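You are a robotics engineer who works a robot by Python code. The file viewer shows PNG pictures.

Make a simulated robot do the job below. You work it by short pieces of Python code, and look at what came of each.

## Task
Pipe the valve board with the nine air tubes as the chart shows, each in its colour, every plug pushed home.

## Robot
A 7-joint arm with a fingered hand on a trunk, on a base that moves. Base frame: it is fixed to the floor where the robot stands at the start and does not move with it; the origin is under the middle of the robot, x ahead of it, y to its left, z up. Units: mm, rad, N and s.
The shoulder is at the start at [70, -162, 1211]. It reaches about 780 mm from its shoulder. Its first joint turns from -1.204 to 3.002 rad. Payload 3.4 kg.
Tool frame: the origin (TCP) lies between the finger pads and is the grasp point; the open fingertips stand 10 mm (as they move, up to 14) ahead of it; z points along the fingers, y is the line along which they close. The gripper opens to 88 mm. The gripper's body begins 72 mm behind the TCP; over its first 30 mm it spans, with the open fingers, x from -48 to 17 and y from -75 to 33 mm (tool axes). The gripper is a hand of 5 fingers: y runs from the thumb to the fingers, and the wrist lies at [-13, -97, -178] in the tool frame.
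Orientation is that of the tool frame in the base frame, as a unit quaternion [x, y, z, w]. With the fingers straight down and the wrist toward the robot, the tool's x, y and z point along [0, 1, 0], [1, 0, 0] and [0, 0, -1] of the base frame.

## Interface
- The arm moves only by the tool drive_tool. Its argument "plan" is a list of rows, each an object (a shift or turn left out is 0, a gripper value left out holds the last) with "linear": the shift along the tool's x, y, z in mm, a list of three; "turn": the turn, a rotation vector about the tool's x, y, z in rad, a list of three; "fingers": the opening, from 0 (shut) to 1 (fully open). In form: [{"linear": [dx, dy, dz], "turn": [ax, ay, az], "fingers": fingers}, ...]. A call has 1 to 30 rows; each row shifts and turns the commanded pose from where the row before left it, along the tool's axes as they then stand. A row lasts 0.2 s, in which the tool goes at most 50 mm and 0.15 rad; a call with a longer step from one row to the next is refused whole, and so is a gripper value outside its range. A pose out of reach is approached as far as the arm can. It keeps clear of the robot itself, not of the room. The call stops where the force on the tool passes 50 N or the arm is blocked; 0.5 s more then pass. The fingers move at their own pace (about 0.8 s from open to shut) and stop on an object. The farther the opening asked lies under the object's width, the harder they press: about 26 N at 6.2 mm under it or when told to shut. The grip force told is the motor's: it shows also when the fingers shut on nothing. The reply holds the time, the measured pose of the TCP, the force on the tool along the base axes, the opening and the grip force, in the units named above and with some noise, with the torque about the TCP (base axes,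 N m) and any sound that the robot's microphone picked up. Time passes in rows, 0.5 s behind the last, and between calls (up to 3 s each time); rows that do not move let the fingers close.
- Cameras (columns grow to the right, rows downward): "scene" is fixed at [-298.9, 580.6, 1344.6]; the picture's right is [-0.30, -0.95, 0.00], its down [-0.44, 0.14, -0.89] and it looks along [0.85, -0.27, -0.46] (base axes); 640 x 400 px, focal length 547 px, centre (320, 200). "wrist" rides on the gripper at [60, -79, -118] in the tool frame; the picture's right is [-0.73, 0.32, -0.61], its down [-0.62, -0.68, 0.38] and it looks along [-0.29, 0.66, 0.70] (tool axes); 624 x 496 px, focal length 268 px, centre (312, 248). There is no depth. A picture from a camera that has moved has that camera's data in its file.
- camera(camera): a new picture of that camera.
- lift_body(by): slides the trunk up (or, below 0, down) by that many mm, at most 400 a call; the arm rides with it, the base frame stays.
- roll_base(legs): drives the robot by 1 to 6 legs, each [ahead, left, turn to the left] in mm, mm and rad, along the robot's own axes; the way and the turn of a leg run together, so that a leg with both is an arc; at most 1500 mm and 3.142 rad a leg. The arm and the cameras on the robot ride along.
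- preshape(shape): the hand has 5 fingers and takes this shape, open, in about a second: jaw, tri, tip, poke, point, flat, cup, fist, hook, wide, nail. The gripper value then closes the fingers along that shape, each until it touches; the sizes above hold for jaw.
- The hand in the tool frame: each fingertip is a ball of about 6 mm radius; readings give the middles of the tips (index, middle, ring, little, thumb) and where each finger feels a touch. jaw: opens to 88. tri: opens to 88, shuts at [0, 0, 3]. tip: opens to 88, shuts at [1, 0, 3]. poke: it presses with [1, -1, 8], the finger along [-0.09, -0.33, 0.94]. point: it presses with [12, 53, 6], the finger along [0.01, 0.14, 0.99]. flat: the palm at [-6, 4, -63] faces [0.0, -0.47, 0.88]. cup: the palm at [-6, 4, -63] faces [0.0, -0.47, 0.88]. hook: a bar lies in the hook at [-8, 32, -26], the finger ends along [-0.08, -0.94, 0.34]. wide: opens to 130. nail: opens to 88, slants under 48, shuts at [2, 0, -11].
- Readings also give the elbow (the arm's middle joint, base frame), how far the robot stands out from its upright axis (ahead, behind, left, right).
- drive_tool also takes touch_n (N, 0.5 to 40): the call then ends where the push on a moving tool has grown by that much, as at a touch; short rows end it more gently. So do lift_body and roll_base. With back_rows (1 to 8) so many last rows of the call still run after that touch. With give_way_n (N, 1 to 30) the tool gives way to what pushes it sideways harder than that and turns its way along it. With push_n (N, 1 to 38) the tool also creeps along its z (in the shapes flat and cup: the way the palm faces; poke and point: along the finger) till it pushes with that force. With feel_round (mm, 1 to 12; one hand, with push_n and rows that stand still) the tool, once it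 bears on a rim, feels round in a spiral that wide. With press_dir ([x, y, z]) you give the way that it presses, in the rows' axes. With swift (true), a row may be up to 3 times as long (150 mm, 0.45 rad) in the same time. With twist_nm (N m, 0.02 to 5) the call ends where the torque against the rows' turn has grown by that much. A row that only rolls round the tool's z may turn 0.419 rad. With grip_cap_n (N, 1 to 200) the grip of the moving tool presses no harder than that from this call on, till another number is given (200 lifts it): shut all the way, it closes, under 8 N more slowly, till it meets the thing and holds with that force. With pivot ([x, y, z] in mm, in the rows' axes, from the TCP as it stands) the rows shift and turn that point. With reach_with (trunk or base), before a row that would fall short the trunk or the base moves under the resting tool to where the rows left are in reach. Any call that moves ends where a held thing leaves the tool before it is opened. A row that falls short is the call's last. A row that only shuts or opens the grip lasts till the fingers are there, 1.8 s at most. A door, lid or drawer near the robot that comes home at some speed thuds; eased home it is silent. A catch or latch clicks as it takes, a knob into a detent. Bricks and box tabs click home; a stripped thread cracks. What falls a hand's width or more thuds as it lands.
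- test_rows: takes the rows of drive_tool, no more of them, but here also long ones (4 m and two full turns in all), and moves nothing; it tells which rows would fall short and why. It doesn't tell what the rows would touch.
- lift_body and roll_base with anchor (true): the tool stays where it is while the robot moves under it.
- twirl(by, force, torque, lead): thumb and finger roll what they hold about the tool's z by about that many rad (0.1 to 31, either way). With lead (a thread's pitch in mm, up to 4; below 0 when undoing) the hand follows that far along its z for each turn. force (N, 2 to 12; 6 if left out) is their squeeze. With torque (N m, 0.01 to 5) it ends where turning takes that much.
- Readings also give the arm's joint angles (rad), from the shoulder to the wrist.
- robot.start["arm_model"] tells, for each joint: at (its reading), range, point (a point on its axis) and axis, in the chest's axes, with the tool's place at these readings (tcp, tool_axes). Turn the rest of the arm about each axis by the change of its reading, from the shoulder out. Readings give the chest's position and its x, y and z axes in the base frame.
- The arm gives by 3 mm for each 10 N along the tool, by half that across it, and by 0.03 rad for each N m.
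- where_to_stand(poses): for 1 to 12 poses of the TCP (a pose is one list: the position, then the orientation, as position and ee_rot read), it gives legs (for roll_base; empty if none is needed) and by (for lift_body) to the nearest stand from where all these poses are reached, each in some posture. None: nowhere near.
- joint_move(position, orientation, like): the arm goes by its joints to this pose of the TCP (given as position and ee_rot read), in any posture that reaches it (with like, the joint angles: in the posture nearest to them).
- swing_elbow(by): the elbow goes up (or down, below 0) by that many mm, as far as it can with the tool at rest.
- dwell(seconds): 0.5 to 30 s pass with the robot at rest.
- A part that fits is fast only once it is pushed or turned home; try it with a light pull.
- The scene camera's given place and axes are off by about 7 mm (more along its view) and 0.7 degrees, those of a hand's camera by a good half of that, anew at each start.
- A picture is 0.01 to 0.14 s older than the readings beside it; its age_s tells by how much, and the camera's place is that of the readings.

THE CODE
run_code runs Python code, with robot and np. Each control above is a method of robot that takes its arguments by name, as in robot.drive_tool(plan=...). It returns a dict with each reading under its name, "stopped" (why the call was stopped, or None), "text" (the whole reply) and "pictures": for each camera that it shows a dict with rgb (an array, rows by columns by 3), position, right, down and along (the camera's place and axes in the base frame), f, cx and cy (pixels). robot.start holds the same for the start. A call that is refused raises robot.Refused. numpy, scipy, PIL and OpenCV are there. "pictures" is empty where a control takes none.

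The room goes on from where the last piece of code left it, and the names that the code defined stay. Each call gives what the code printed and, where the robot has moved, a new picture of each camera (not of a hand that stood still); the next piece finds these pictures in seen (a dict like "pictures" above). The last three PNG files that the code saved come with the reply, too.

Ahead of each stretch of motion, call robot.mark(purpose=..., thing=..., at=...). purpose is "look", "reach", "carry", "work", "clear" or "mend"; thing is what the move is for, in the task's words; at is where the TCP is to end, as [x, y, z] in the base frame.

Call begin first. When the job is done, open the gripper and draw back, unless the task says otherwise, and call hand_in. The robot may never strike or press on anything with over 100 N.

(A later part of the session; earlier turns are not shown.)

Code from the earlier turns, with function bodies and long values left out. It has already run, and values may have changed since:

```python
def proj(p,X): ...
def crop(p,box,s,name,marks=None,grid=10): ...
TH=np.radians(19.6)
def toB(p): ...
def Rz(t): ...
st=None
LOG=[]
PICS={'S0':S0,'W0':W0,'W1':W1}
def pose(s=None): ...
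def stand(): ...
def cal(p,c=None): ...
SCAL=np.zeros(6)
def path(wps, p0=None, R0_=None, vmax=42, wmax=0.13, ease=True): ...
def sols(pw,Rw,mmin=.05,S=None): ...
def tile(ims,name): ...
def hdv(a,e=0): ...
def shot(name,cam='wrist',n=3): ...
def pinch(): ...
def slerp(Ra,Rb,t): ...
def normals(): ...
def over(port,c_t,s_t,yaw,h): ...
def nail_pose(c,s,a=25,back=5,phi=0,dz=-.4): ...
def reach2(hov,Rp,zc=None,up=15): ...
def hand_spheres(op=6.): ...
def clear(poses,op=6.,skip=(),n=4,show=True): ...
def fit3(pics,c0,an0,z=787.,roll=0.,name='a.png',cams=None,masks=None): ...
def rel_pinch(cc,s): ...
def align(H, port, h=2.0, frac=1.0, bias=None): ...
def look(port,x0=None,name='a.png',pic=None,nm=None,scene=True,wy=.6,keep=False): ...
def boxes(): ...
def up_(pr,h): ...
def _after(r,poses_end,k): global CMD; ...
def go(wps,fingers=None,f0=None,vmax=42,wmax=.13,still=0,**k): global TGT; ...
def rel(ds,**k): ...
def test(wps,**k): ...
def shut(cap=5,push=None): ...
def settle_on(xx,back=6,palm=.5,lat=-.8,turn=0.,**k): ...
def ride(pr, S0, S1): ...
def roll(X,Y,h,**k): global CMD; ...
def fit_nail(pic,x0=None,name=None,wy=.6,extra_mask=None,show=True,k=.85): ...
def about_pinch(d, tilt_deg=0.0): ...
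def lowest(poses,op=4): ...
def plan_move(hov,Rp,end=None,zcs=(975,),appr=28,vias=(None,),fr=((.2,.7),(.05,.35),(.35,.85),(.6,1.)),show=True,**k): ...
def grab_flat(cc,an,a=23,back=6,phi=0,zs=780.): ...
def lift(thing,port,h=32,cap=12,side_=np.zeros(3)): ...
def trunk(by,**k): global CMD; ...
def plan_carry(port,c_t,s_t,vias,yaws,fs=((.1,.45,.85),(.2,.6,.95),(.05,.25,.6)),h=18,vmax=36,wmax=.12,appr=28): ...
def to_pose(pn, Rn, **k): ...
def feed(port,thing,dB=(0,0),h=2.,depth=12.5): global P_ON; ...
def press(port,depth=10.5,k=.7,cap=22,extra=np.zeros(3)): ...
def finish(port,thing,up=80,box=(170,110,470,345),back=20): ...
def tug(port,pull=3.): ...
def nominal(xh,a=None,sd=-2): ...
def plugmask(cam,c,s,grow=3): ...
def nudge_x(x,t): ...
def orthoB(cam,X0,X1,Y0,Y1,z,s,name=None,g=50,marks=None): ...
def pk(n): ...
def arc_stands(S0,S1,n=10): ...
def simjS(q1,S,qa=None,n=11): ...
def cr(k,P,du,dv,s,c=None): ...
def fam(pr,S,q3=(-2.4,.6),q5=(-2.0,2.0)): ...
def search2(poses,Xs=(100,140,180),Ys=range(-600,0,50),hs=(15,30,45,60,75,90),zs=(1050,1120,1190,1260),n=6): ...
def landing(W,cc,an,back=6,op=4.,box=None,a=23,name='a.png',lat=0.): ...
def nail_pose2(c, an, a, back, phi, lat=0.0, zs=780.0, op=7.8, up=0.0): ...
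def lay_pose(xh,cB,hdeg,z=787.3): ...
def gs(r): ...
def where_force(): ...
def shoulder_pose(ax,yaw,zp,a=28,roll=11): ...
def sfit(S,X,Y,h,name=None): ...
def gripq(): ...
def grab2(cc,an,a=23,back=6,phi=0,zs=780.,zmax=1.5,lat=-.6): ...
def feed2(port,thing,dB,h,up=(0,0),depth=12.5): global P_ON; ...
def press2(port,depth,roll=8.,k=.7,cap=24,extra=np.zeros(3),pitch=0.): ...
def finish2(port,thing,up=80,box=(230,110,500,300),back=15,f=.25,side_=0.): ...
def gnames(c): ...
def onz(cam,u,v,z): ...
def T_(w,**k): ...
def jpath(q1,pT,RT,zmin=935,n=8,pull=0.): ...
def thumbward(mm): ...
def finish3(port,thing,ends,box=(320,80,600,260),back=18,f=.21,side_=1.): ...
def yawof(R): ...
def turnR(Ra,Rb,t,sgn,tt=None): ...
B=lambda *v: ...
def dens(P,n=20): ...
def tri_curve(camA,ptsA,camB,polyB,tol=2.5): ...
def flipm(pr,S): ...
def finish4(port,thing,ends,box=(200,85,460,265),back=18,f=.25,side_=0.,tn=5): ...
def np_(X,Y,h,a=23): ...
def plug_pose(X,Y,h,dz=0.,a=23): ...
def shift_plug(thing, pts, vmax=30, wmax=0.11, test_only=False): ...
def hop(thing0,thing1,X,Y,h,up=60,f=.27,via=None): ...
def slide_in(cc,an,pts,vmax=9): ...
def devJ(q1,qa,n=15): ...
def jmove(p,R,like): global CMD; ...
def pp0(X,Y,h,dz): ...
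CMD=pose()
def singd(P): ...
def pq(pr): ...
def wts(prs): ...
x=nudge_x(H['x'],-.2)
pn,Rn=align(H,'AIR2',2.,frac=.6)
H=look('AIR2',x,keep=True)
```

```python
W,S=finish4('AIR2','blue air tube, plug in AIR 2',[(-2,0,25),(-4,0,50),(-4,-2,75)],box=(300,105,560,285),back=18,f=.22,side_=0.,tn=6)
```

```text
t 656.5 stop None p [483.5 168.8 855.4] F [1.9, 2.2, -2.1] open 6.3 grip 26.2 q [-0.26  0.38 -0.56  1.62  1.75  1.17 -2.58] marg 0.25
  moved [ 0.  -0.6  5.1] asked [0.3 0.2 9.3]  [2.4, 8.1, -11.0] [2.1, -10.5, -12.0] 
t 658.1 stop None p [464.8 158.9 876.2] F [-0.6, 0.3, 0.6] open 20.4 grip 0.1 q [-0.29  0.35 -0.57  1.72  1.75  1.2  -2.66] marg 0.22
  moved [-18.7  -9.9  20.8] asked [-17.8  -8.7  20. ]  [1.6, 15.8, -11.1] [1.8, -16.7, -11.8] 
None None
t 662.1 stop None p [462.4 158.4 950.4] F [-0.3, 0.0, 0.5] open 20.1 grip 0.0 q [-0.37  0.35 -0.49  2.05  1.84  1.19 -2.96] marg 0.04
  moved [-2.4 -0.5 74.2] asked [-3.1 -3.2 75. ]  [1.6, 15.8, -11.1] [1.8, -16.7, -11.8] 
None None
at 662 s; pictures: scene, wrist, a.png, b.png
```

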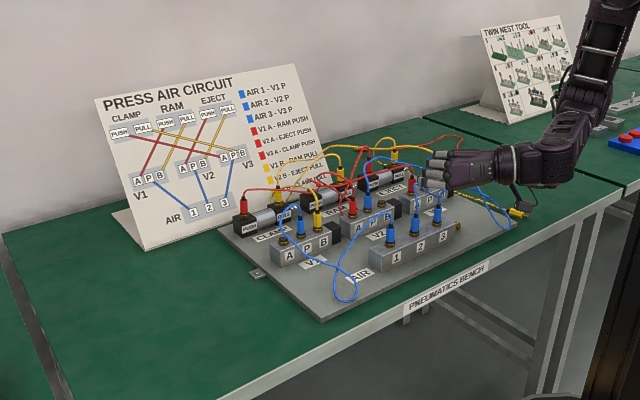

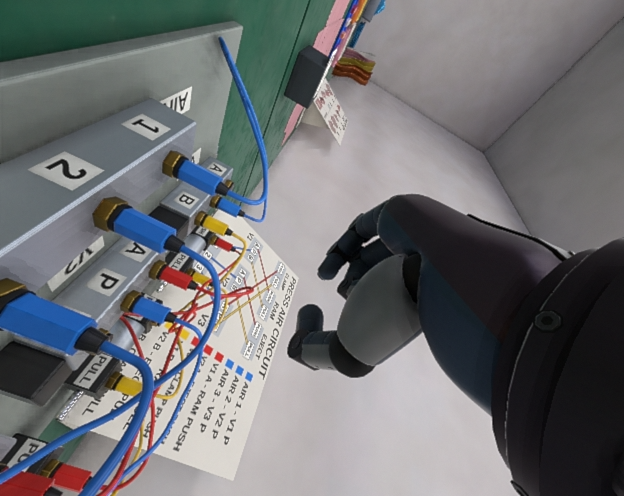

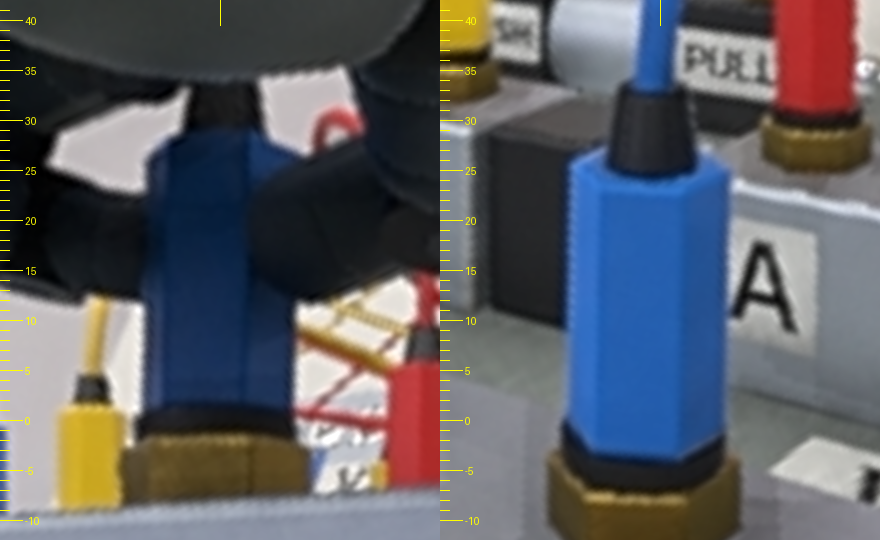

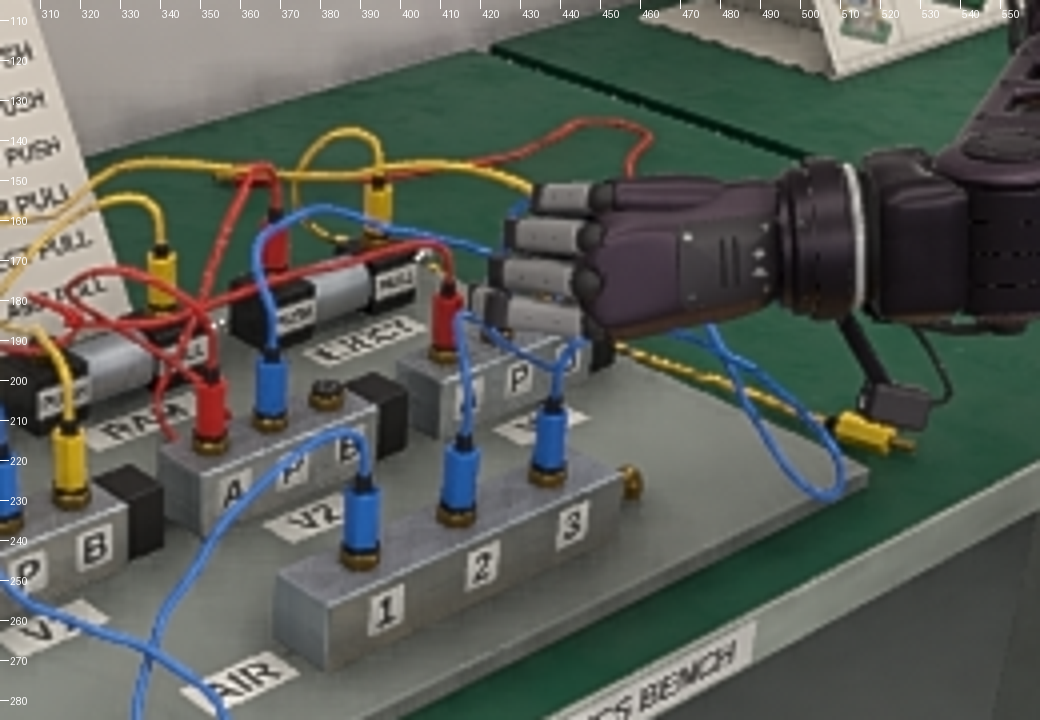

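```python
Xw=B(488,-295,787);cand=[]
for k_,p_ in list(PICS.items())[-60:]:
    if p_['rgb'].shape[1]!=624: continue
    c_=cal(p_);d_=Xw-c_['position']
    if d_@c_['along']<=0: continue
    u,v=proj(c_,Xw)
    if 30<u<594 and 30<v<466 and not(u>330 and v>190): cand.append((round(np.linalg.norm(d_)**2/(-d_[2])),k_))
cand.sort();print(cand[:5])
cc,an=fit3([PICS[cand[0][1]],PICS[cand[1][1]]],Xw,np.radians(190)+TH,name='a.png');print(toB(cc).round(1),np.degrees(an-TH))
c2,a2=sfit(S,488,-295,190)
g,Rp=nail_pose(cc,hdv(an),23,6);clear([(g,Rp)],op=7.8,n=5);Hs,Hr,Hn=hand_spheres(7.8);Xb=(g+Hs@Rp.T)@Rz(TH)
print([(n_,x_.round().tolist(),r_) for x_,r_,n_ in zip(Xb,Hr,Hn) if n_ in('itip','iDIP','iPIP','mPIP','rPIP','lPIP','iMCP','lMCP')])
S0=stand()
for z in(1313,1270,1230):
    Q,e,m=sols(g,Rp,S=(S0[0],S0[1],S0[2],z),mmin=.1);print(z,Q.round(2).tolist())
```

```text
[(778, 'W272'), (902, 'W273'), (913, 'W283'), (1106, 'W294')]
lying [ 549.3 -114.3] heading 213.5 cost 16.6
[ 479.1 -291.9  787. ] 193.93854917386173
lying [ 549.1 -112.5] heading 212.0 cost 20.5
  bench [ 479.5 -290.2  787. ] 192.4
  clearance [(-0.0, 'table', 'ttip', 0), (3.6, 'board', 'iPIP', 0), (58.5, 'sol3', 'palm2', 0), (69.0, 'V3', 'lMCP', 0), (81.3, 'V3B', 'lMCP', 0)]
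[('itip', [481.0, -273.0, 787.0], np.float64(6.3)), ('iDIP', [477.0, -259.0, 788.0], np.float64(7.3)), ('iPIP', [480.0, -246.0, 804.0], np.float64(8.0)), ('iMCP', [493.0, -260.0, 840.0], np.float64(11.0)), ('mPIP', [493.0, -265.0, 796.0], np.float64(8.0)), ('rPIP', [509.0, -263.0, 796.0], np.float64(8.0)), ('lPIP', [525.0, -262.0, 798.0], np.float64(7.5)), ('lMCP', [539.0, -256.0, 827.0], np.float64(10.0))]
1313 [[-0.36, 1.25, -1.24, 1.49, -2.38, -0.6, -2.81], [-0.58, 1.21, -0.94, 1.49, -2.59, -0.54, -2.67], [-0.95, 0.93, -0.2, 1.49, 2.67, -0.52, -1.91], [-0.97, 0.85, -0.08, 1.49, 2.45, -0.58, -1.76], [-0.97, 0.77, 0.02, 1.49, 2.26, -0.64, -1.64], [-0.96, 0.69, 0.12, 1.49, 2.11, -0.72, -1.55], [-0.95, 0.61, 0.21, 1.49, 1.97, -0.81, -1.49], [-0.92, 0.53, 0.3, 1.49, 1.86, -0.9, -1.45], [-0.89, 0.45, 0.39, 1.49, 1.75, -0.99, -1.42], [-0.85, 0.38, 0.48, 1.49, 1.65, -1.09, -1.41], [-0.81, 0.31, 0.56, 1.49, 1.56, -1.18, -1.4], [-0.76, 0.24, 0.65, 1.49, 1.47, -1.28, -1.41], [0.36, 1.2, -2.24, 1.49, 1.21, 0.84, 0.09], [0.15, 1.25, -1.94, 1.49, 1.08, 0.75, 0.15], [-0.1, 1.26, -1.59, 1.49, 0.94, 0.67, 0.22], [-0.36, 1.25, -1.24, 1.49, 0.76, 0.6, 0.33], [-0.58, 1.21, -0.94, 1.49, 0.55, 0.54, 0.47], [-0.74, 1.16, -0.69, 1.49, 0.31, 0.5, 0.64], [-0.84, 1.09, -0.49, 1.49, 0.05, 0.48, 0.84], [-0.91, 1.01, -0.33, 1.49, -0.22, 0.49, 1.05], [-0.95, 0.93, -0.2, 1.49, -0.47, 0.52, 1.23], [-0.97, 0.85, -0.08, 1.49, -0.69, 0.58, 1.38], [-0.97, 0.77, 0.02, 1.49, -0.88, 0.64, 1.5], [-0.96, 0.69, 0.12, 1.49, -1.03, 0.72, 1.59], [-0.95, 0.61, 0.21, 1.49, -1.17, 0.81, 1.65], [-0.92, 0.53, 0.3, 1.49, -1.29, 0.9, 1.69], [-0.89, 0.45, 0.39, 1.49, -1.39, 0.99, 1.72], [-0.85, 0.38, 0.48, 1.49, -1.49, 1.09, 1.73], [-0.81, 0.31, 0.56, 1.49, -1.58, 1.18, 1.74], [-0.76, 0.24, 0.65, 1.49, -1.67, 1.28, 1.73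], [2.78, 1.89, 1.9, 1.49, -2.38, -0.6, -2.81], [2.56, 1.93, 2.21, 1.49, -2.59, -0.54, -2.67], [2.78, 1.89, 1.9, 1.49, 0.76, 0.6, 0.33], [2.56, 1.93, 2.21, 1.49, 0.55, 0.54, 0.47], [2.4, 1.99, 2.45, 1.49, 0.31, 0.5, 0.64]]
1270 [[-0.76, 1.35, -0.82, 1.68, -2.41, -0.53, -2.82], [-0.98, 1.28, -0.51, 1.68, -2.64, -0.47, -2.65], [-1.03, 0.5, 0.43, 1.68, 1.78, -0.95, -1.31], [-0.99, 0.42, 0.51, 1.68, 1.69, -1.05, -1.29], [-0.94, 0.34, 0.58, 1.68, 1.61, -1.16, -1.29], [-0.88, 0.27, 0.66, 1.68, 1.53, -1.26, -1.29], [0.53, 1.34, -2.38, 1.68, 1.2, 0.8, 0.03], [0.16, 1.39, -1.92, 1.68, 1.07, 0.7, 0.1], [-0.35, 1.4, -1.32, 1.68, 0.92, 0.61, 0.19], [-0.76, 1.35, -0.82, 1.68, 0.73, 0.53, 0.32], [-0.98, 1.28, -0.51, 1.68, 0.5, 0.47, 0.5], [-1.03, 0.5, 0.43, 1.68, -1.36, 0.95, 1.83], [-0.99, 0.42, 0.51, 1.68, -1.45, 1.05, 1.85], [-0.94, 0.34, 0.58, 1.68, -1.53, 1.16, 1.86], [-0.88, 0.27, 0.66, 1.68, -1.61, 1.26, 1.86], [2.38, 1.79, 2.32, 1.68, -2.41, -0.53, -2.82], [2.79, 1.75, 1.83, 1.68, 0.92, 0.61, 0.19], [2.38, 1.79, 2.32, 1.68, 0.73, 0.53, 0.32]]
1230 [[-0.99, 0.3, 0.69, 1.84, 1.59, -1.24, -1.19], [-0.04, 1.53, -1.69, 1.84, 1.04, 0.65, 0.08], [-0.99, 0.3, 0.69, 1.84, -1.55, 1.24, 1.96]]
at 662 s; pictures: a.png
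```

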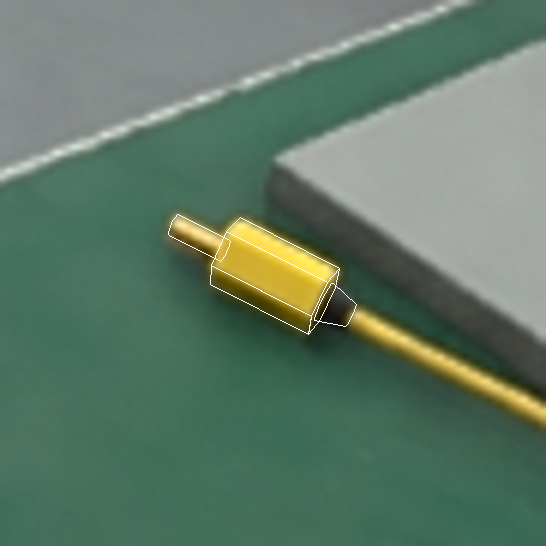

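```python
Bn,lo,hi=boxes();i=Bn.index('board');print(lo[i],hi[i])
ims=[orthoB(cal(PICS[k_]),430,560,-330,-220,z,4.5,None,g=10) for k_,z in(('W272',792),('W272',780))];tile(ims,'a.png')
ims=[orthoB(cal(S,SCAL),430,560,-330,-220,792,4.5,None,g=10)]
for k_ in list(PICS)[-45:]:
    p_=PICS[k_]
    if p_['rgb'].shape[1]==624:
        c_=cal(p_);d_=B(480,-250,792)-c_['position'];u,v=proj(c_,B(480,-250,792))
        if d_@c_['along']>0 and 0<u<624 and 0<v<496: print(k_,int(u),int(v),toB(c_['position']).round())
```

```text
[ 450. -246.  780.] [800.  246.5 792. ]
W272 341 139 [ 629. -602.  983.]
W273 352 109 [ 630. -601.  939.]
W283 146 37 [ 661. -558.  913.]
W285 20 170 [ 572. -432.  938.]
W286 15 174 [ 572. -432.  942.]
W294 333 89 [ 688. -617.  938.]
W318 432 242 [ 751. -409. 1003.]
W319 473 232 [ 756. -386.  956.]
W324 485 223 [ 756. -382.  942.]
at 662 s; pictures: a.png
```

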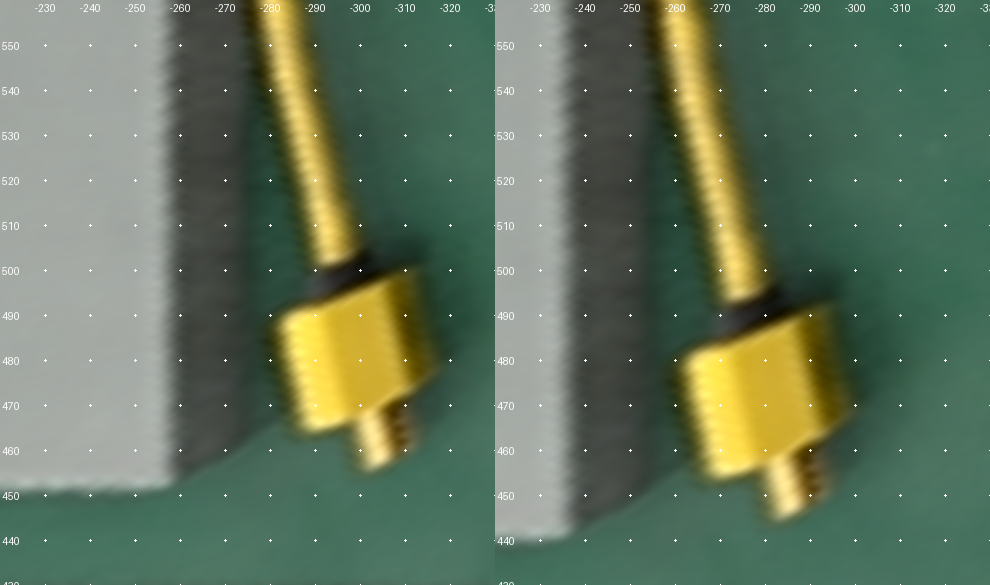

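```python
_boxes0=boxes
def boxes():
    Bn,lo,hi=_boxes0();lo=lo.copy();lo[Bn.index('board'),1]=-255.;return Bn,lo,hi
p,R=CMD;hov=g+[0,0,30];okw=None
for vias,ts in (([(500,-110,965),(500,-250,935),(488,-290,860)],(.2,.7,1.)),([(520,-110,965),(520,-250,935),(490,-290,860)],(.35,.8,1.)),([(520,-120,965),(530,-260,930),(490,-295,860)],(.1,.5,.9))):
    w=[(B(*v),slerp(R,Rp,t)) for v,t in zip(vias,ts)]+[(hov,Rp)]
    ok=T_(w+[(g,Rp)]);P=path(w,*CMD);clear(P,op=8);print(lowest(P));print(singd(P[::2]))
    if ok: okw=w;break
```

```text
17 would fall short: row 5, 6, 7, 8, 9 (row 5: joint 4 at its end (1 is at the shoulder); short by 15.0 mm and 0.087 rad; another posture of the arm reac
  clearance [(18.5, 'board', 'iDIP', 15), (30.0, 'table', 'ttip', 15), (66.1, 'AIR3boot', 'tIP', 0), (68.8, 'sol3', 'lMCP', 15)]
[946. 954. 961. 960. 957. 954. 950. 947. 943. 939. 922. 903. 901. 882. 844. 826.]
[0.73, 0.48, 0.19, 0.02, 0.06, 0.07, 0.01, 0.09]
17 would fall short: row 5, 6, 7, 8 (row 5: joint 4 at its end (1 is at the shoulder); short by 5.0 mm and 0.017 rad; another posture of the arm reaches 
  clearance [(18.5, 'board', 'iDIP', 15), (30.0, 'table', 'ttip', 15), (64.5, 'AIR3boot', 'tIP', 0), (68.3, 'AIR2boot', 'itip', 0)]
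[945. 951. 955. 960. 964. 962. 959. 955. 950. 946. 941. 923. 895. 883. 844. 826.]
[0.74, 0.5, 0.16, 0.06, 0.13, 0.18, 0.03, 0.09]
17 every row is in reach
  clearance [(18.5, 'board', 'iDIP', 15), (30.0, 'table', 'ttip', 15), (64.4, 'AIR3boot', 'tIP', 0), (68.8, 'AIR2boot', 'itip', 0)]
[ 945.  952.  958.  957.  952.  947.  942.  937.  929.  917.  904.  908.  895. 9999. 9999.  826.]
[0.74, 0.57, 0.26, 0.04, 0.01, 0.01, 0.01, 0.08]
at 662 s; pictures: scene, wrist
```

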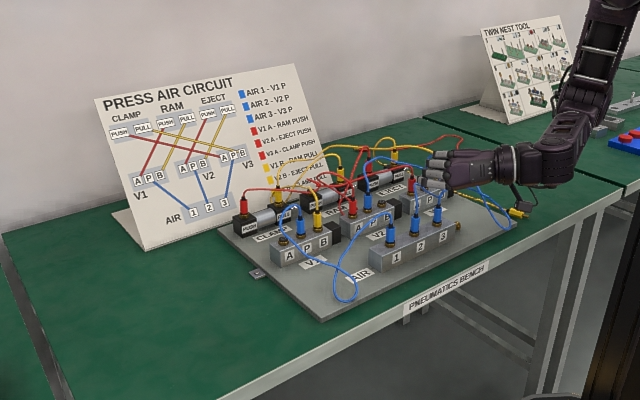

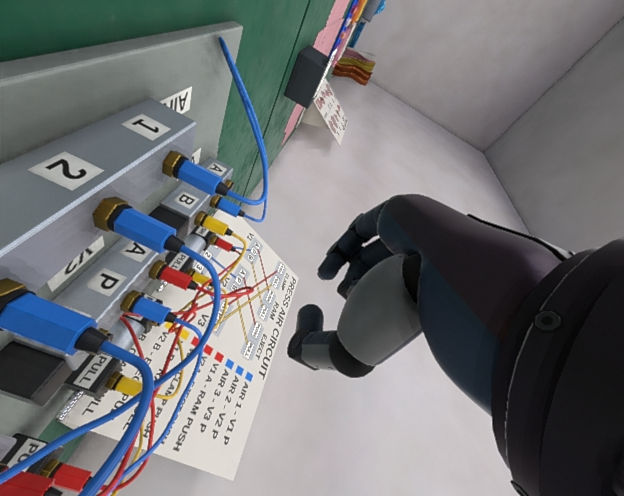

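```python
robot.mark(purpose='reach',thing='yellow air tube, plug for V2 B',at=g.tolist())
go(okw,fingers=.27)
W=shot('W%d'%len(LOG));cc,an=fit3([W],cc,an,name='b.png');print(toB(cc).round(1),np.degrees(an-TH));landing(W,cc,an,op=7.8)
```

```text
t 665.9 stop None p [ 552.7 -112.4  803.2] F [0.3, -0.1, 0.4] open 23.4 grip 0.1 q [-0.58  1.32 -1.02  1.64  0.78  0.55  0.28] marg 0.57
  err [ 1.1 -0.7 -2.6] [-4. -1.  3.] elbow [ 628. -365. 1221.] 
lying [ 546.6 -113. ] heading 213.8 cost 19.5
[ 477.  -289.8  787. ] 194.2258053999903
at 666 s; pictures: scene, wrist, b.png, a.png
```

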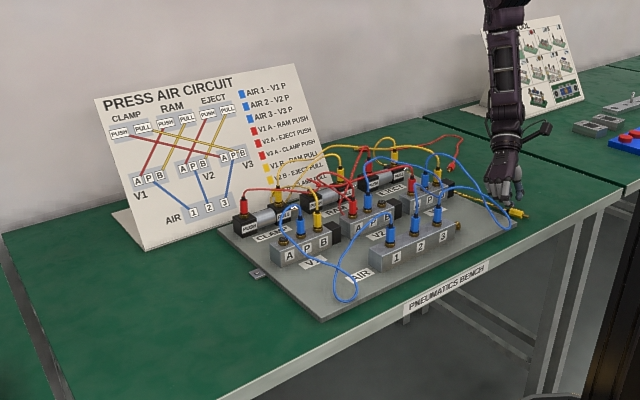

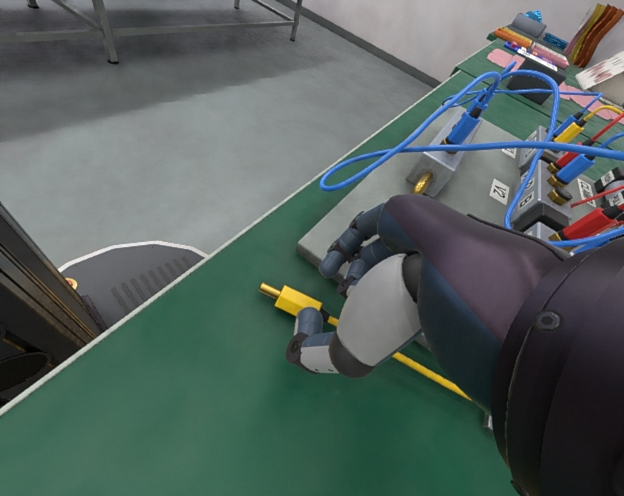

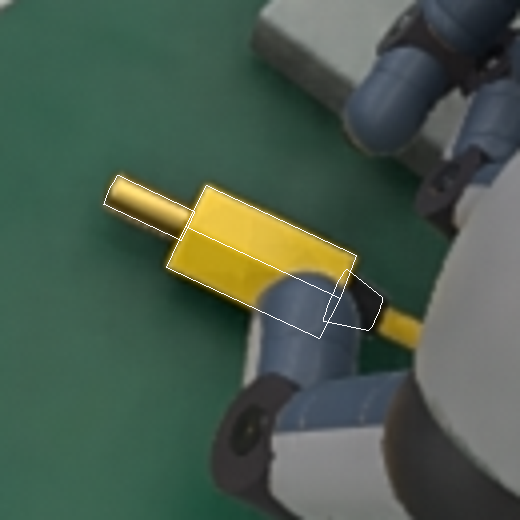

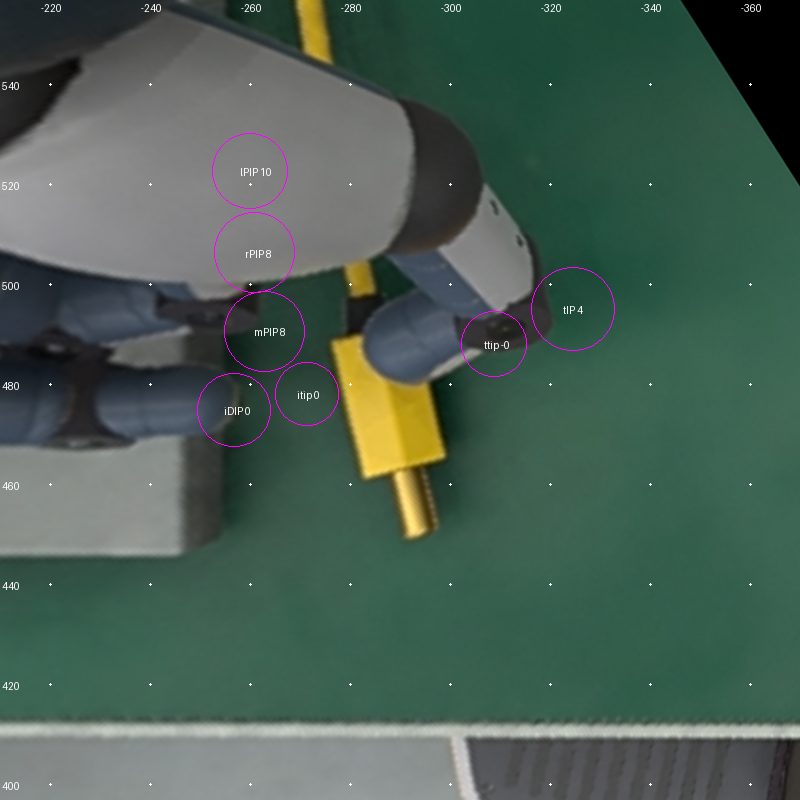

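```python
def board_gap(al,lat,dz):
    g_,R_=nail_pose(np.array([cc[0],cc[1],787.]),hdv(an),23,6);p_=g_+hdv(an)*(al+6)+R_[:,1]*lat+[0,0,dz]
    Hs,Hr,Hn=hand_spheres(7.8);Hs=np.vstack([Hs,Hs[1]*.67+Hs[2]*.33,Hs[1]*.33+Hs[2]*.67]);Hr=np.r_[Hr,7.5,7.7];Xb=(p_+Hs@R_.T)@Rz(TH)
    lo_=np.array([450,-254.5,780]);hi_=np.array([802,246,792]);return (np.linalg.norm(np.maximum(np.maximum(lo_-Xb,Xb-hi_),0),axis=1)-Hr).min()
pts=[]
for lat in(-1.5,-5,-9,-13,-17,-21):
    dz=next(z for z in np.arange(1.5,20,.5) if board_gap(-1,lat,z)>2.);pts.append((-1,lat,dz))
print(pts)
slide_in(cc,an,[(-1,-1.5,pts[0][2]+7)]+pts+[(-5,-18.5,1.5)],vmax=8);print(st.get('touch'))
W=shot('W%d'%len(LOG));c2,a2=fit3([W],cc+pose()[1][:,1]*-17,an,name='b.png');print(toB(c2).round(1),np.degrees(a2-TH));rel_pinch(c2,hdv(a2));landing(W,c2,a2,op=7.8)
```

```text
[(-1, -1.5, np.float64(12.5)), (-1, -5, np.float64(9.0)), (-1, -9, np.float64(4.5)), (-1, -13, np.float64(1.5)), (-1, -17, np.float64(1.5)), (-1, -21, np.float64(1.5))]
t 667.8 stop None p [ 556.1 -124.4  777.9] F [-2.8, 2.3, 5.3] open 25.8 grip 0.1 q [-0.54  1.23 -1.06  1.5   0.69  0.59  0.35] marg 0.61
  err [-2.2  1.9  0.6] [-1.  3.  0.] elbow [ 615. -376. 1201.] 
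[[0.6, 15.7, -9.8], [-6.7, 6.9, -19.9], None, None, None]
lying [ 556.3 -124.5] heading 219.1 cost 15.7
[ 482.3 -303.9  787. ] 199.49934266895053
pinch along -3.0 lat 1.1 up 1.4 tips z [np.float64(788.0), np.float64(788.9)]
at 668 s; pictures: scene, wrist, b.png, a.png
```

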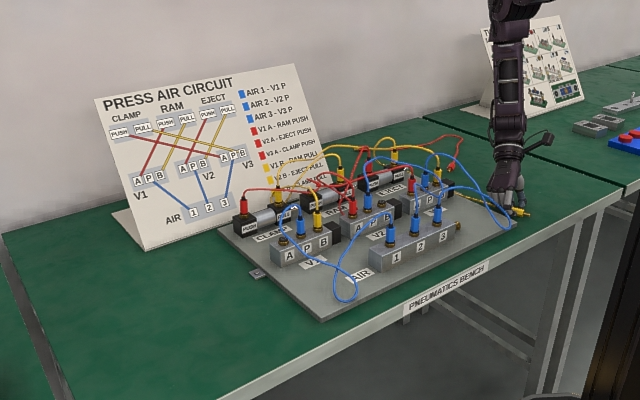

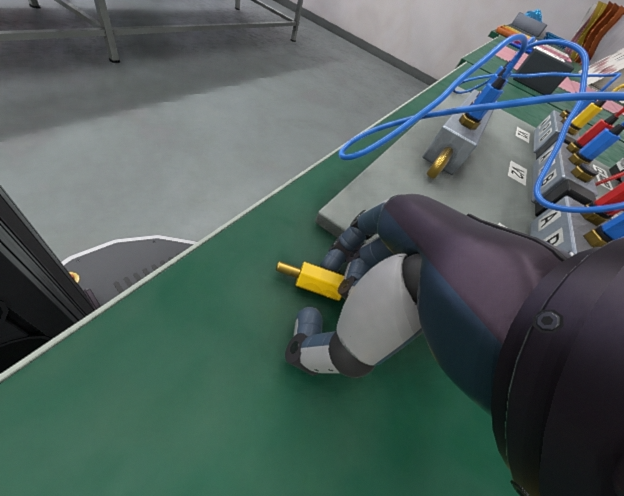

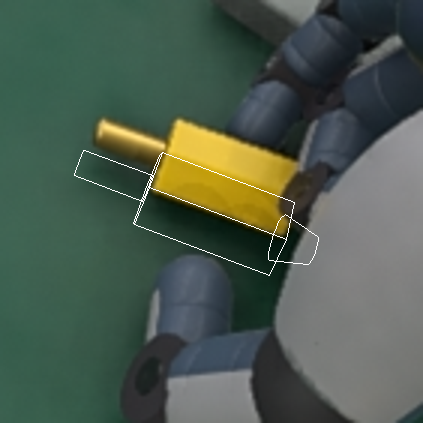

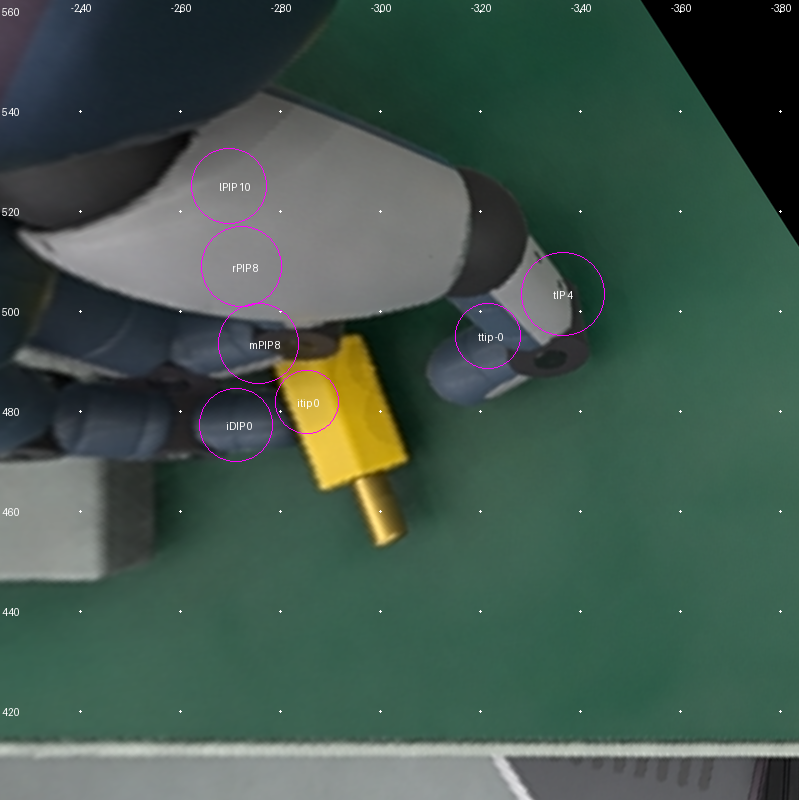

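```python
s_=hdv(an);y_=pose()[1][:,1].copy();y_[2]=0
robot.mark(purpose='reach',thing='yellow air tube, plug for V2 B',at=(pose()[0]-s_*5).tolist())
rel([y_*2+[0,0,3.5],y_*2-s_*5+[0,0,3.5],-s_*5.5+[0,0,2],-y_*3-s_*5.5+[0,0,1.5]],touch_n=6);print(st.get('touch'))
W=shot('W%d'%len(LOG))
for lat in(-8,-13):
    c2,a2=fit3([W],cc+y_*lat,an+np.radians(6),name='b.png');print(toB(c2).round(1),np.degrees(a2-TH));rel_pinch(c2,hdv(a2))
landing(W,c2,a2,op=7.8)
```

```text
t 669.1 stop None p [ 564.5 -126.3  778.1] F [0.3, 0.6, 0.5] open 22.9 grip 0.0 q [-0.54  1.24 -1.07  1.48  0.68  0.62  0.37] marg 0.61
  moved [ 8.4 -1.9  0.2] asked [6.2 0.6 1.5]  [1.3, 17.9, -9.9] [2.2, -18.2, -11.0] 
None
lying [ 551.4 -120.1] heading 221.7 cost 16.6
[ 479.1 -298.1  787. ] 202.0826555477728
pinch along -8.1 lat -12.6 up 1.4 tips z [np.float64(787.7), np.float64(789.1)]
lying [ 556.4 -126.3] heading 219.0 cost 12.7
[ 481.8 -305.6  787. ] 199.3892917384215
pinch along -8.8 lat -4.6 up 1.4 tips z [np.float64(787.7), np.float64(789.1)]
at 669 s; pictures: scene, wrist, b.png, a.png
```

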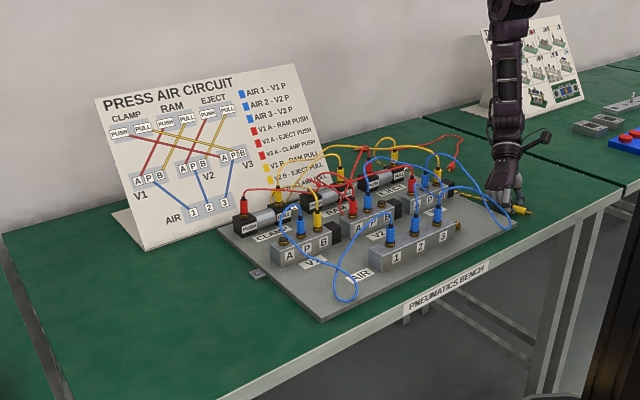

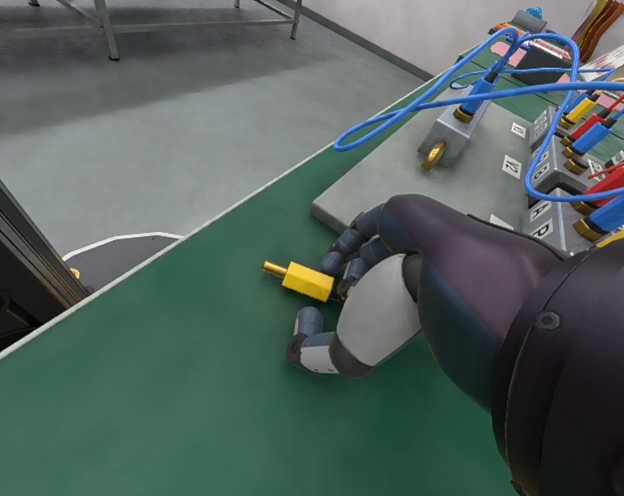

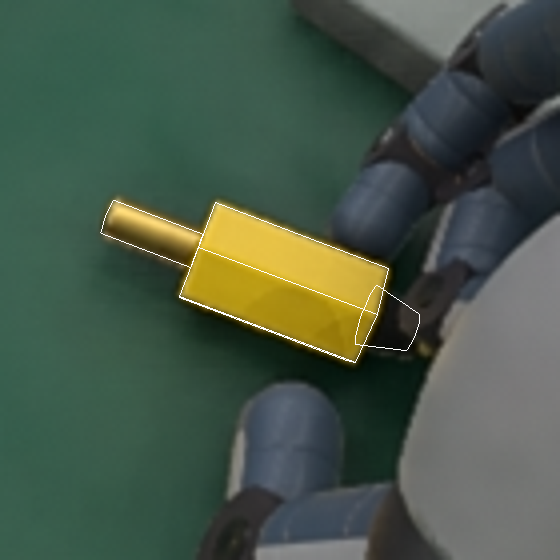

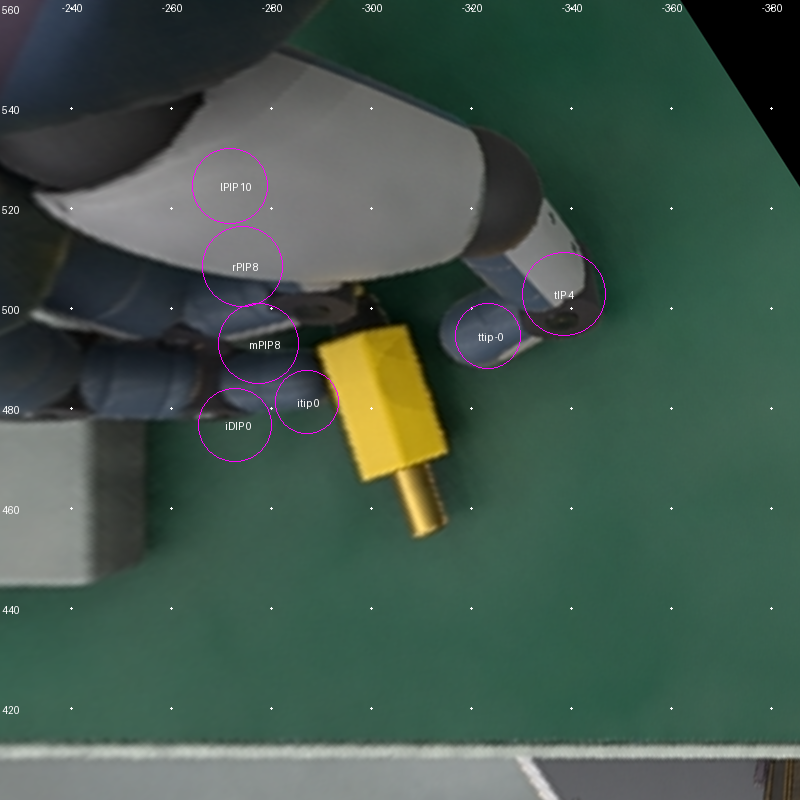

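```python
cc,an=c2,a2;print(board_gap(-6,-.6,0))
ok=grab2(cc,an);print(ok,pinch())
if ok or pinch()[2]<788.2:
    xh=lift('yellow air tube, plug for V2 B','V2B',side_=B(0,-8,0));print(gripq(),xh)
```

```text
4.274539968098474
t 670.1 stop None p [ 558.  -124.3  776.7] F [0.1, 0.0, -0.1] open 22.9 grip 0.1 q [-0.48  1.25 -1.11  1.49  0.58  0.58  0.39] marg 0.67
  err [-0.8 -0.3 -0.1] [8. 3. 5.] elbow [ 618. -370. 1200.] 
pinch along -5.0 lat 0.3 up 0.0 tips z [np.float64(786.5), np.float64(787.5)]
t 670.8 stop None p [ 557.9 -123.3  775.9] F [-0.5, 0.5, 2.2] open 22.9 grip 0.1 q [-0.48  1.24 -1.11  1.48  0.57  0.59  0.4 ] marg 0.68
pinch along -5.5 lat 1.1 up -0.8 tips z [np.float64(785.7), np.float64(786.7)]
[[-1.9, 14.3, -5.0], None, None, None, [-2.2, -18.7, -5.0]]
t 671.7 stop None p [ 558.7 -123.4  773.9] F [0.6, 0.0, 1.4] open 14.2 grip 5.3 q [-0.48  1.24 -1.11  1.48  0.57  0.59  0.4 ] marg 0.68
   [2.5, 10.5, -11.3] [2.9, -16.2, -12.2]
   index centre [  2.5  10.5 -11.3] z 785.3 touch-centre (tool) [ 1.  -5.2  0.2] elev 2.0
   thumb centre [  2.9 -16.2 -12.2] z 786.2 touch-centre (tool) [-2.3  1.3  4.4] elev -74.0
sum of normals -72.39060939492568
False [ 562.14 -124.35  785.76]
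t 673.0 stop None p [ 559.8 -131.   805.8] F [-0.2, -0.3, 0.2] open 11.0 grip 5.5 q [-0.58  1.34 -1.06  1.61  0.68  0.59  0.29] marg 0.57
  moved [ 1.1 -7.6 31.9] asked [ 2.7 -7.5 32. ]  [2.5, 10.5, -11.3] [1.3, -13.6, -12.1] 
   index centre [  2.5  10.5 -11.3] z 817.3 touch-centre (tool) [ 0.1 -4.6 -1.2] elev 14.0
   thumb centre [  1.3 -13.6 -12.1] z 817.4 touch-centre (tool) [ 0.1  3.5 -0.2] elev 4.0
held c [  7.   -1.  -10.1] a 19.7 side -2.3 roll 30.0 ahead 5.3 off [-0.5  0.2] cost [np.float64(14.1), np.float64(14.1), np.float64(14.4), np.float64(14.7)] tips [[31.9, -2.1, -1.2], [31.9, -2.0, -1.1], [31.9, -2.0, -1.2]]
   ray correction 0.7
17.5934412559043 [ 6.73 -0.62 -9.6   0.34 -0.04  0.52]
at 673 s; pictures: scene, wrist, a.png
```

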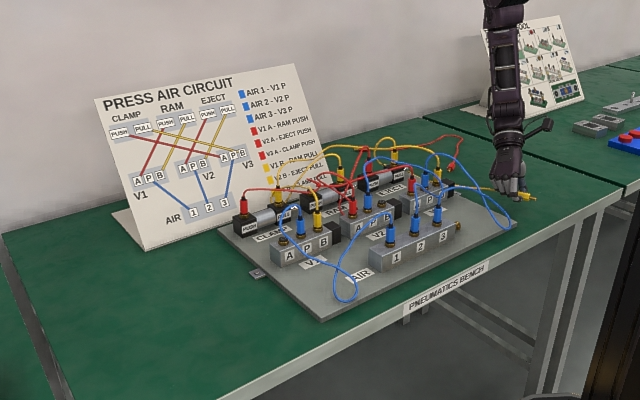

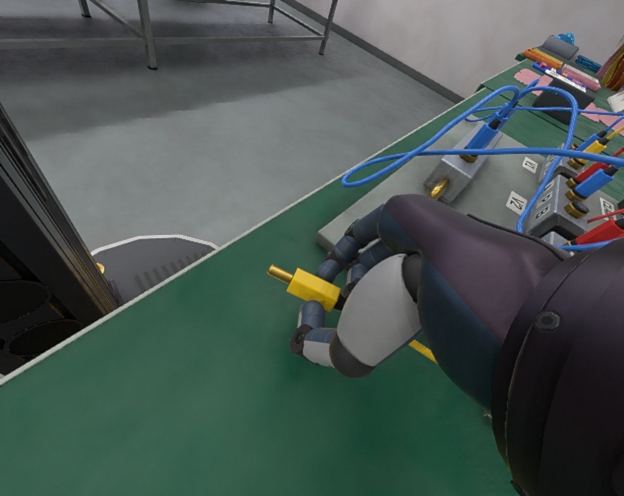

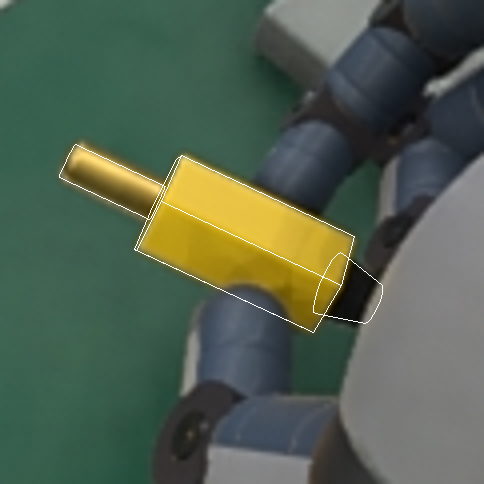

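```python
c_t,s_t=nominal(xh,17,0)
for yaw in(114,117,120,123):
    ph,Ri=over('V2B',c_t,s_t,yaw,18);print(yaw);clear([(ph-[0,0,33],Ri)],op=0,skip=('V2B',),n=7)
ph,Ri=over('V2B',c_t,s_t,120,18);p,R=CMD;S0=stand();print(S0);okw=None
for vias,ts in (([(505,-335,890),(570,-320,975),(610,-190,1000),(622,-70,995)],(.08,.3,.7,.95)),([(515,-335,890),(590,-320,975),(630,-190,1000),(630,-70,995)],(.2,.55,.9,1.))):
    w=[(B(*v),slerp(R,Ri,t)) for v,t in zip(vias,ts)]+[(ph+[0,0,85],Ri)]
    ok=T_(w+[(ph-[0,0,34],Ri)],vmax=36,wmax=.125);P=path(w,*CMD,vmax=36,wmax=.125);clear(P,op=0);print(lowest(P,0));print(singd(P[::2]));print([round(float(fam(pr,stand(),q3=(-2.4,2.4))[0]),2) for pr in P])
    if ok: okw=w;break
Q,e,m=sols(ph-[0,0,33],Ri,mmin=.2);k=(Q[:,5]*np.sign(Q[:,4])>0)|True
for i in range(0,len(Q),3): print(Q[i].round(2),toB(e[i]).round())
```

```text
114
  clearance [(-0.3, 'V2P', 'iDIP', 0), (5.7, 'V2Pboot', 'iDIP', 0), (11.2, 'V3A', 'tbase', 0), (13.2, 'board', 'cam', 0), (16.4, 'V3Aboot', 'tbase', 0), (18.8, 'V2', 'iDIP', 0), (25.2, 'table', 'cam', 0)]
117
  clearance [(0.7, 'V2P', 'iDIP', 0), (6.8, 'V2Pboot', 'iDIP', 0), (8.4, 'V3A', 'tbase', 0), (13.2, 'board', 'cam', 0), (13.4, 'V3Aboot', 'tbase', 0), (18.8, 'V2', 'iDIP', 0), (25.2, 'table', 'cam', 0)]
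120
  clearance [(1.7, 'V2P', 'iDIP', 0), (5.9, 'V3A', 'tbase', 0), (8.0, 'V2Pboot', 'iDIP', 0), (10.6, 'V3Aboot', 'tbase', 0), (13.2, 'board', 'cam', 0), (18.8, 'V2', 'iDIP', 0), (25.1, 'V3', 'cam', 0)]
123
  clearance [(2.9, 'V2P', 'iDIP', 0), (3.6, 'V3A', 'tbase', 0), (8.0, 'V3Aboot', 'tbase', 0), (9.2, 'V2Pboot', 'iDIP', 0), (13.2, 'board', 'cam', 0), (18.0, 'V3', 'cam', 0), (18.8, 'V2', 'iDIP', 0)]
(np.float64(174.69667444136383), np.float64(-304.4424443784541), np.float64(1.3679154666091113), 1312.8)
20 every row is in reach
  clearance [(48.2, 'table', 'ttip', 0), (51.1, 'board', 'iDIP', 0), (66.0, 'V3Pboot', 'cam', 16), (68.3, 'V3Bboot', 'cam', 16)]
[9999. 9999. 9999. 9999. 9999. 9999. 9999. 1004.  991.  994.  998.  999.  996.  976.  959.  934.  923.]
[0.08, 0.01, 0.17, 0.28, 0.29, 0.26, 0.15, 0.01, 0.07]
[0.7, 0.37, 0.62, 0.55, 0.49, 0.44, 0.38, 0.32, 0.27, 0.23, 0.2, 0.19, 0.2, 0.23, 0.29, 0.4, 0.46]
[ 0.14  1.1  -1.39  1.57 -1.21 -1.15  1.17] [ 611. -291. 1148.]
[-0.29  0.97 -0.72  1.57 -1.42 -0.87  1.08] [ 580. -349. 1123.]
[-0.48  0.74 -0.28  1.57 -1.66 -0.57  1.07] [ 531. -388. 1093.]
[-0.51  0.49  0.04  1.57 -2.13 -0.28  1.3 ] [ 469. -403. 1061.]
[ 0.14  1.1  -1.39  1.57  1.93  1.15 -1.97] [ 611. -291. 1148.]
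[-0.29  0.97 -0.72  1.57  1.72  0.87 -2.06] [ 580. -349. 1123.]
[-0.48  0.74 -0.28  1.57  1.48  0.57 -2.07] [ 531. -388. 1093.]
[-0.51  0.49  0.04  1.57  1.01  0.28 -1.84] [ 469. -403. 1061.]
[-0.46  0.24  0.33  1.57 -0.52  0.2  -0.54] [ 406. -390. 1034.]
[-0.35  0.01  0.61  1.57 -1.33  0.44  0.04] [ 350. -352. 1014.]
[-0.17 -0.17  0.92  1.57 -1.63  0.74  0.08] [ 310. -295. 1006.]
at 673 s; pictures: scene, wrist
```

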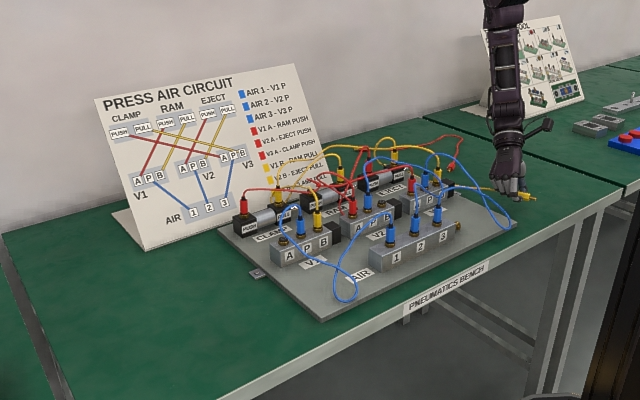

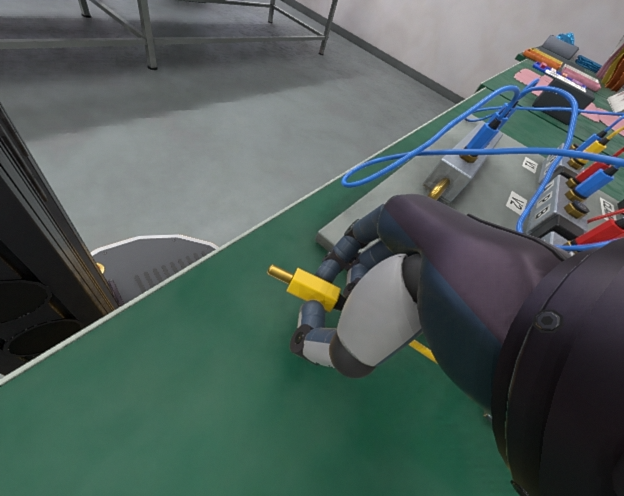

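```python
r=go(okw,vmax=34,wmax=.115);normals()
W=shot('W%d'%len(LOG));xh=fit_nail(W,xh,name='a.png')
S=shot('S%d'%len(LOG),'scene',8);crop(S,(300,85,560,265),5,'b.png')
```

```text
t 677.1 stop None p [605.2 188.4 969.8] F [-0.5, 0.7, 0.8] open 0.1 grip 8.0 q [-0.09  1.41 -1.04  2.07  2.1   1.13 -2.2 ] marg 0.28
  err [ 2.3  1.9 -0.7] [-7. -1. -3.] elbow [ 645. -319. 1238.] 
   thumb centre [  3.   -6.5 -12. ] z 970.5 touch-centre (tool) [-0.8  3.4 -0.8] elev 16.0
   others [[-4.1, 4.2, -26.2], None, None]
held c [-8.6 12.1  5.8] a 18.5 side -15.9 roll -18.0 ahead -9.7 off [-11.6 -19.5] cost [np.float64(14.5), np.float64(18.9), np.float64(19.1)] tips [[15.6, 4.8, 13.9], [28.8, -2.3, -10.4], [28.7, -2.1, -10.1]]
   ray correction -20.0
at 677 s; pictures: scene, wrist, a.png, b.png
```

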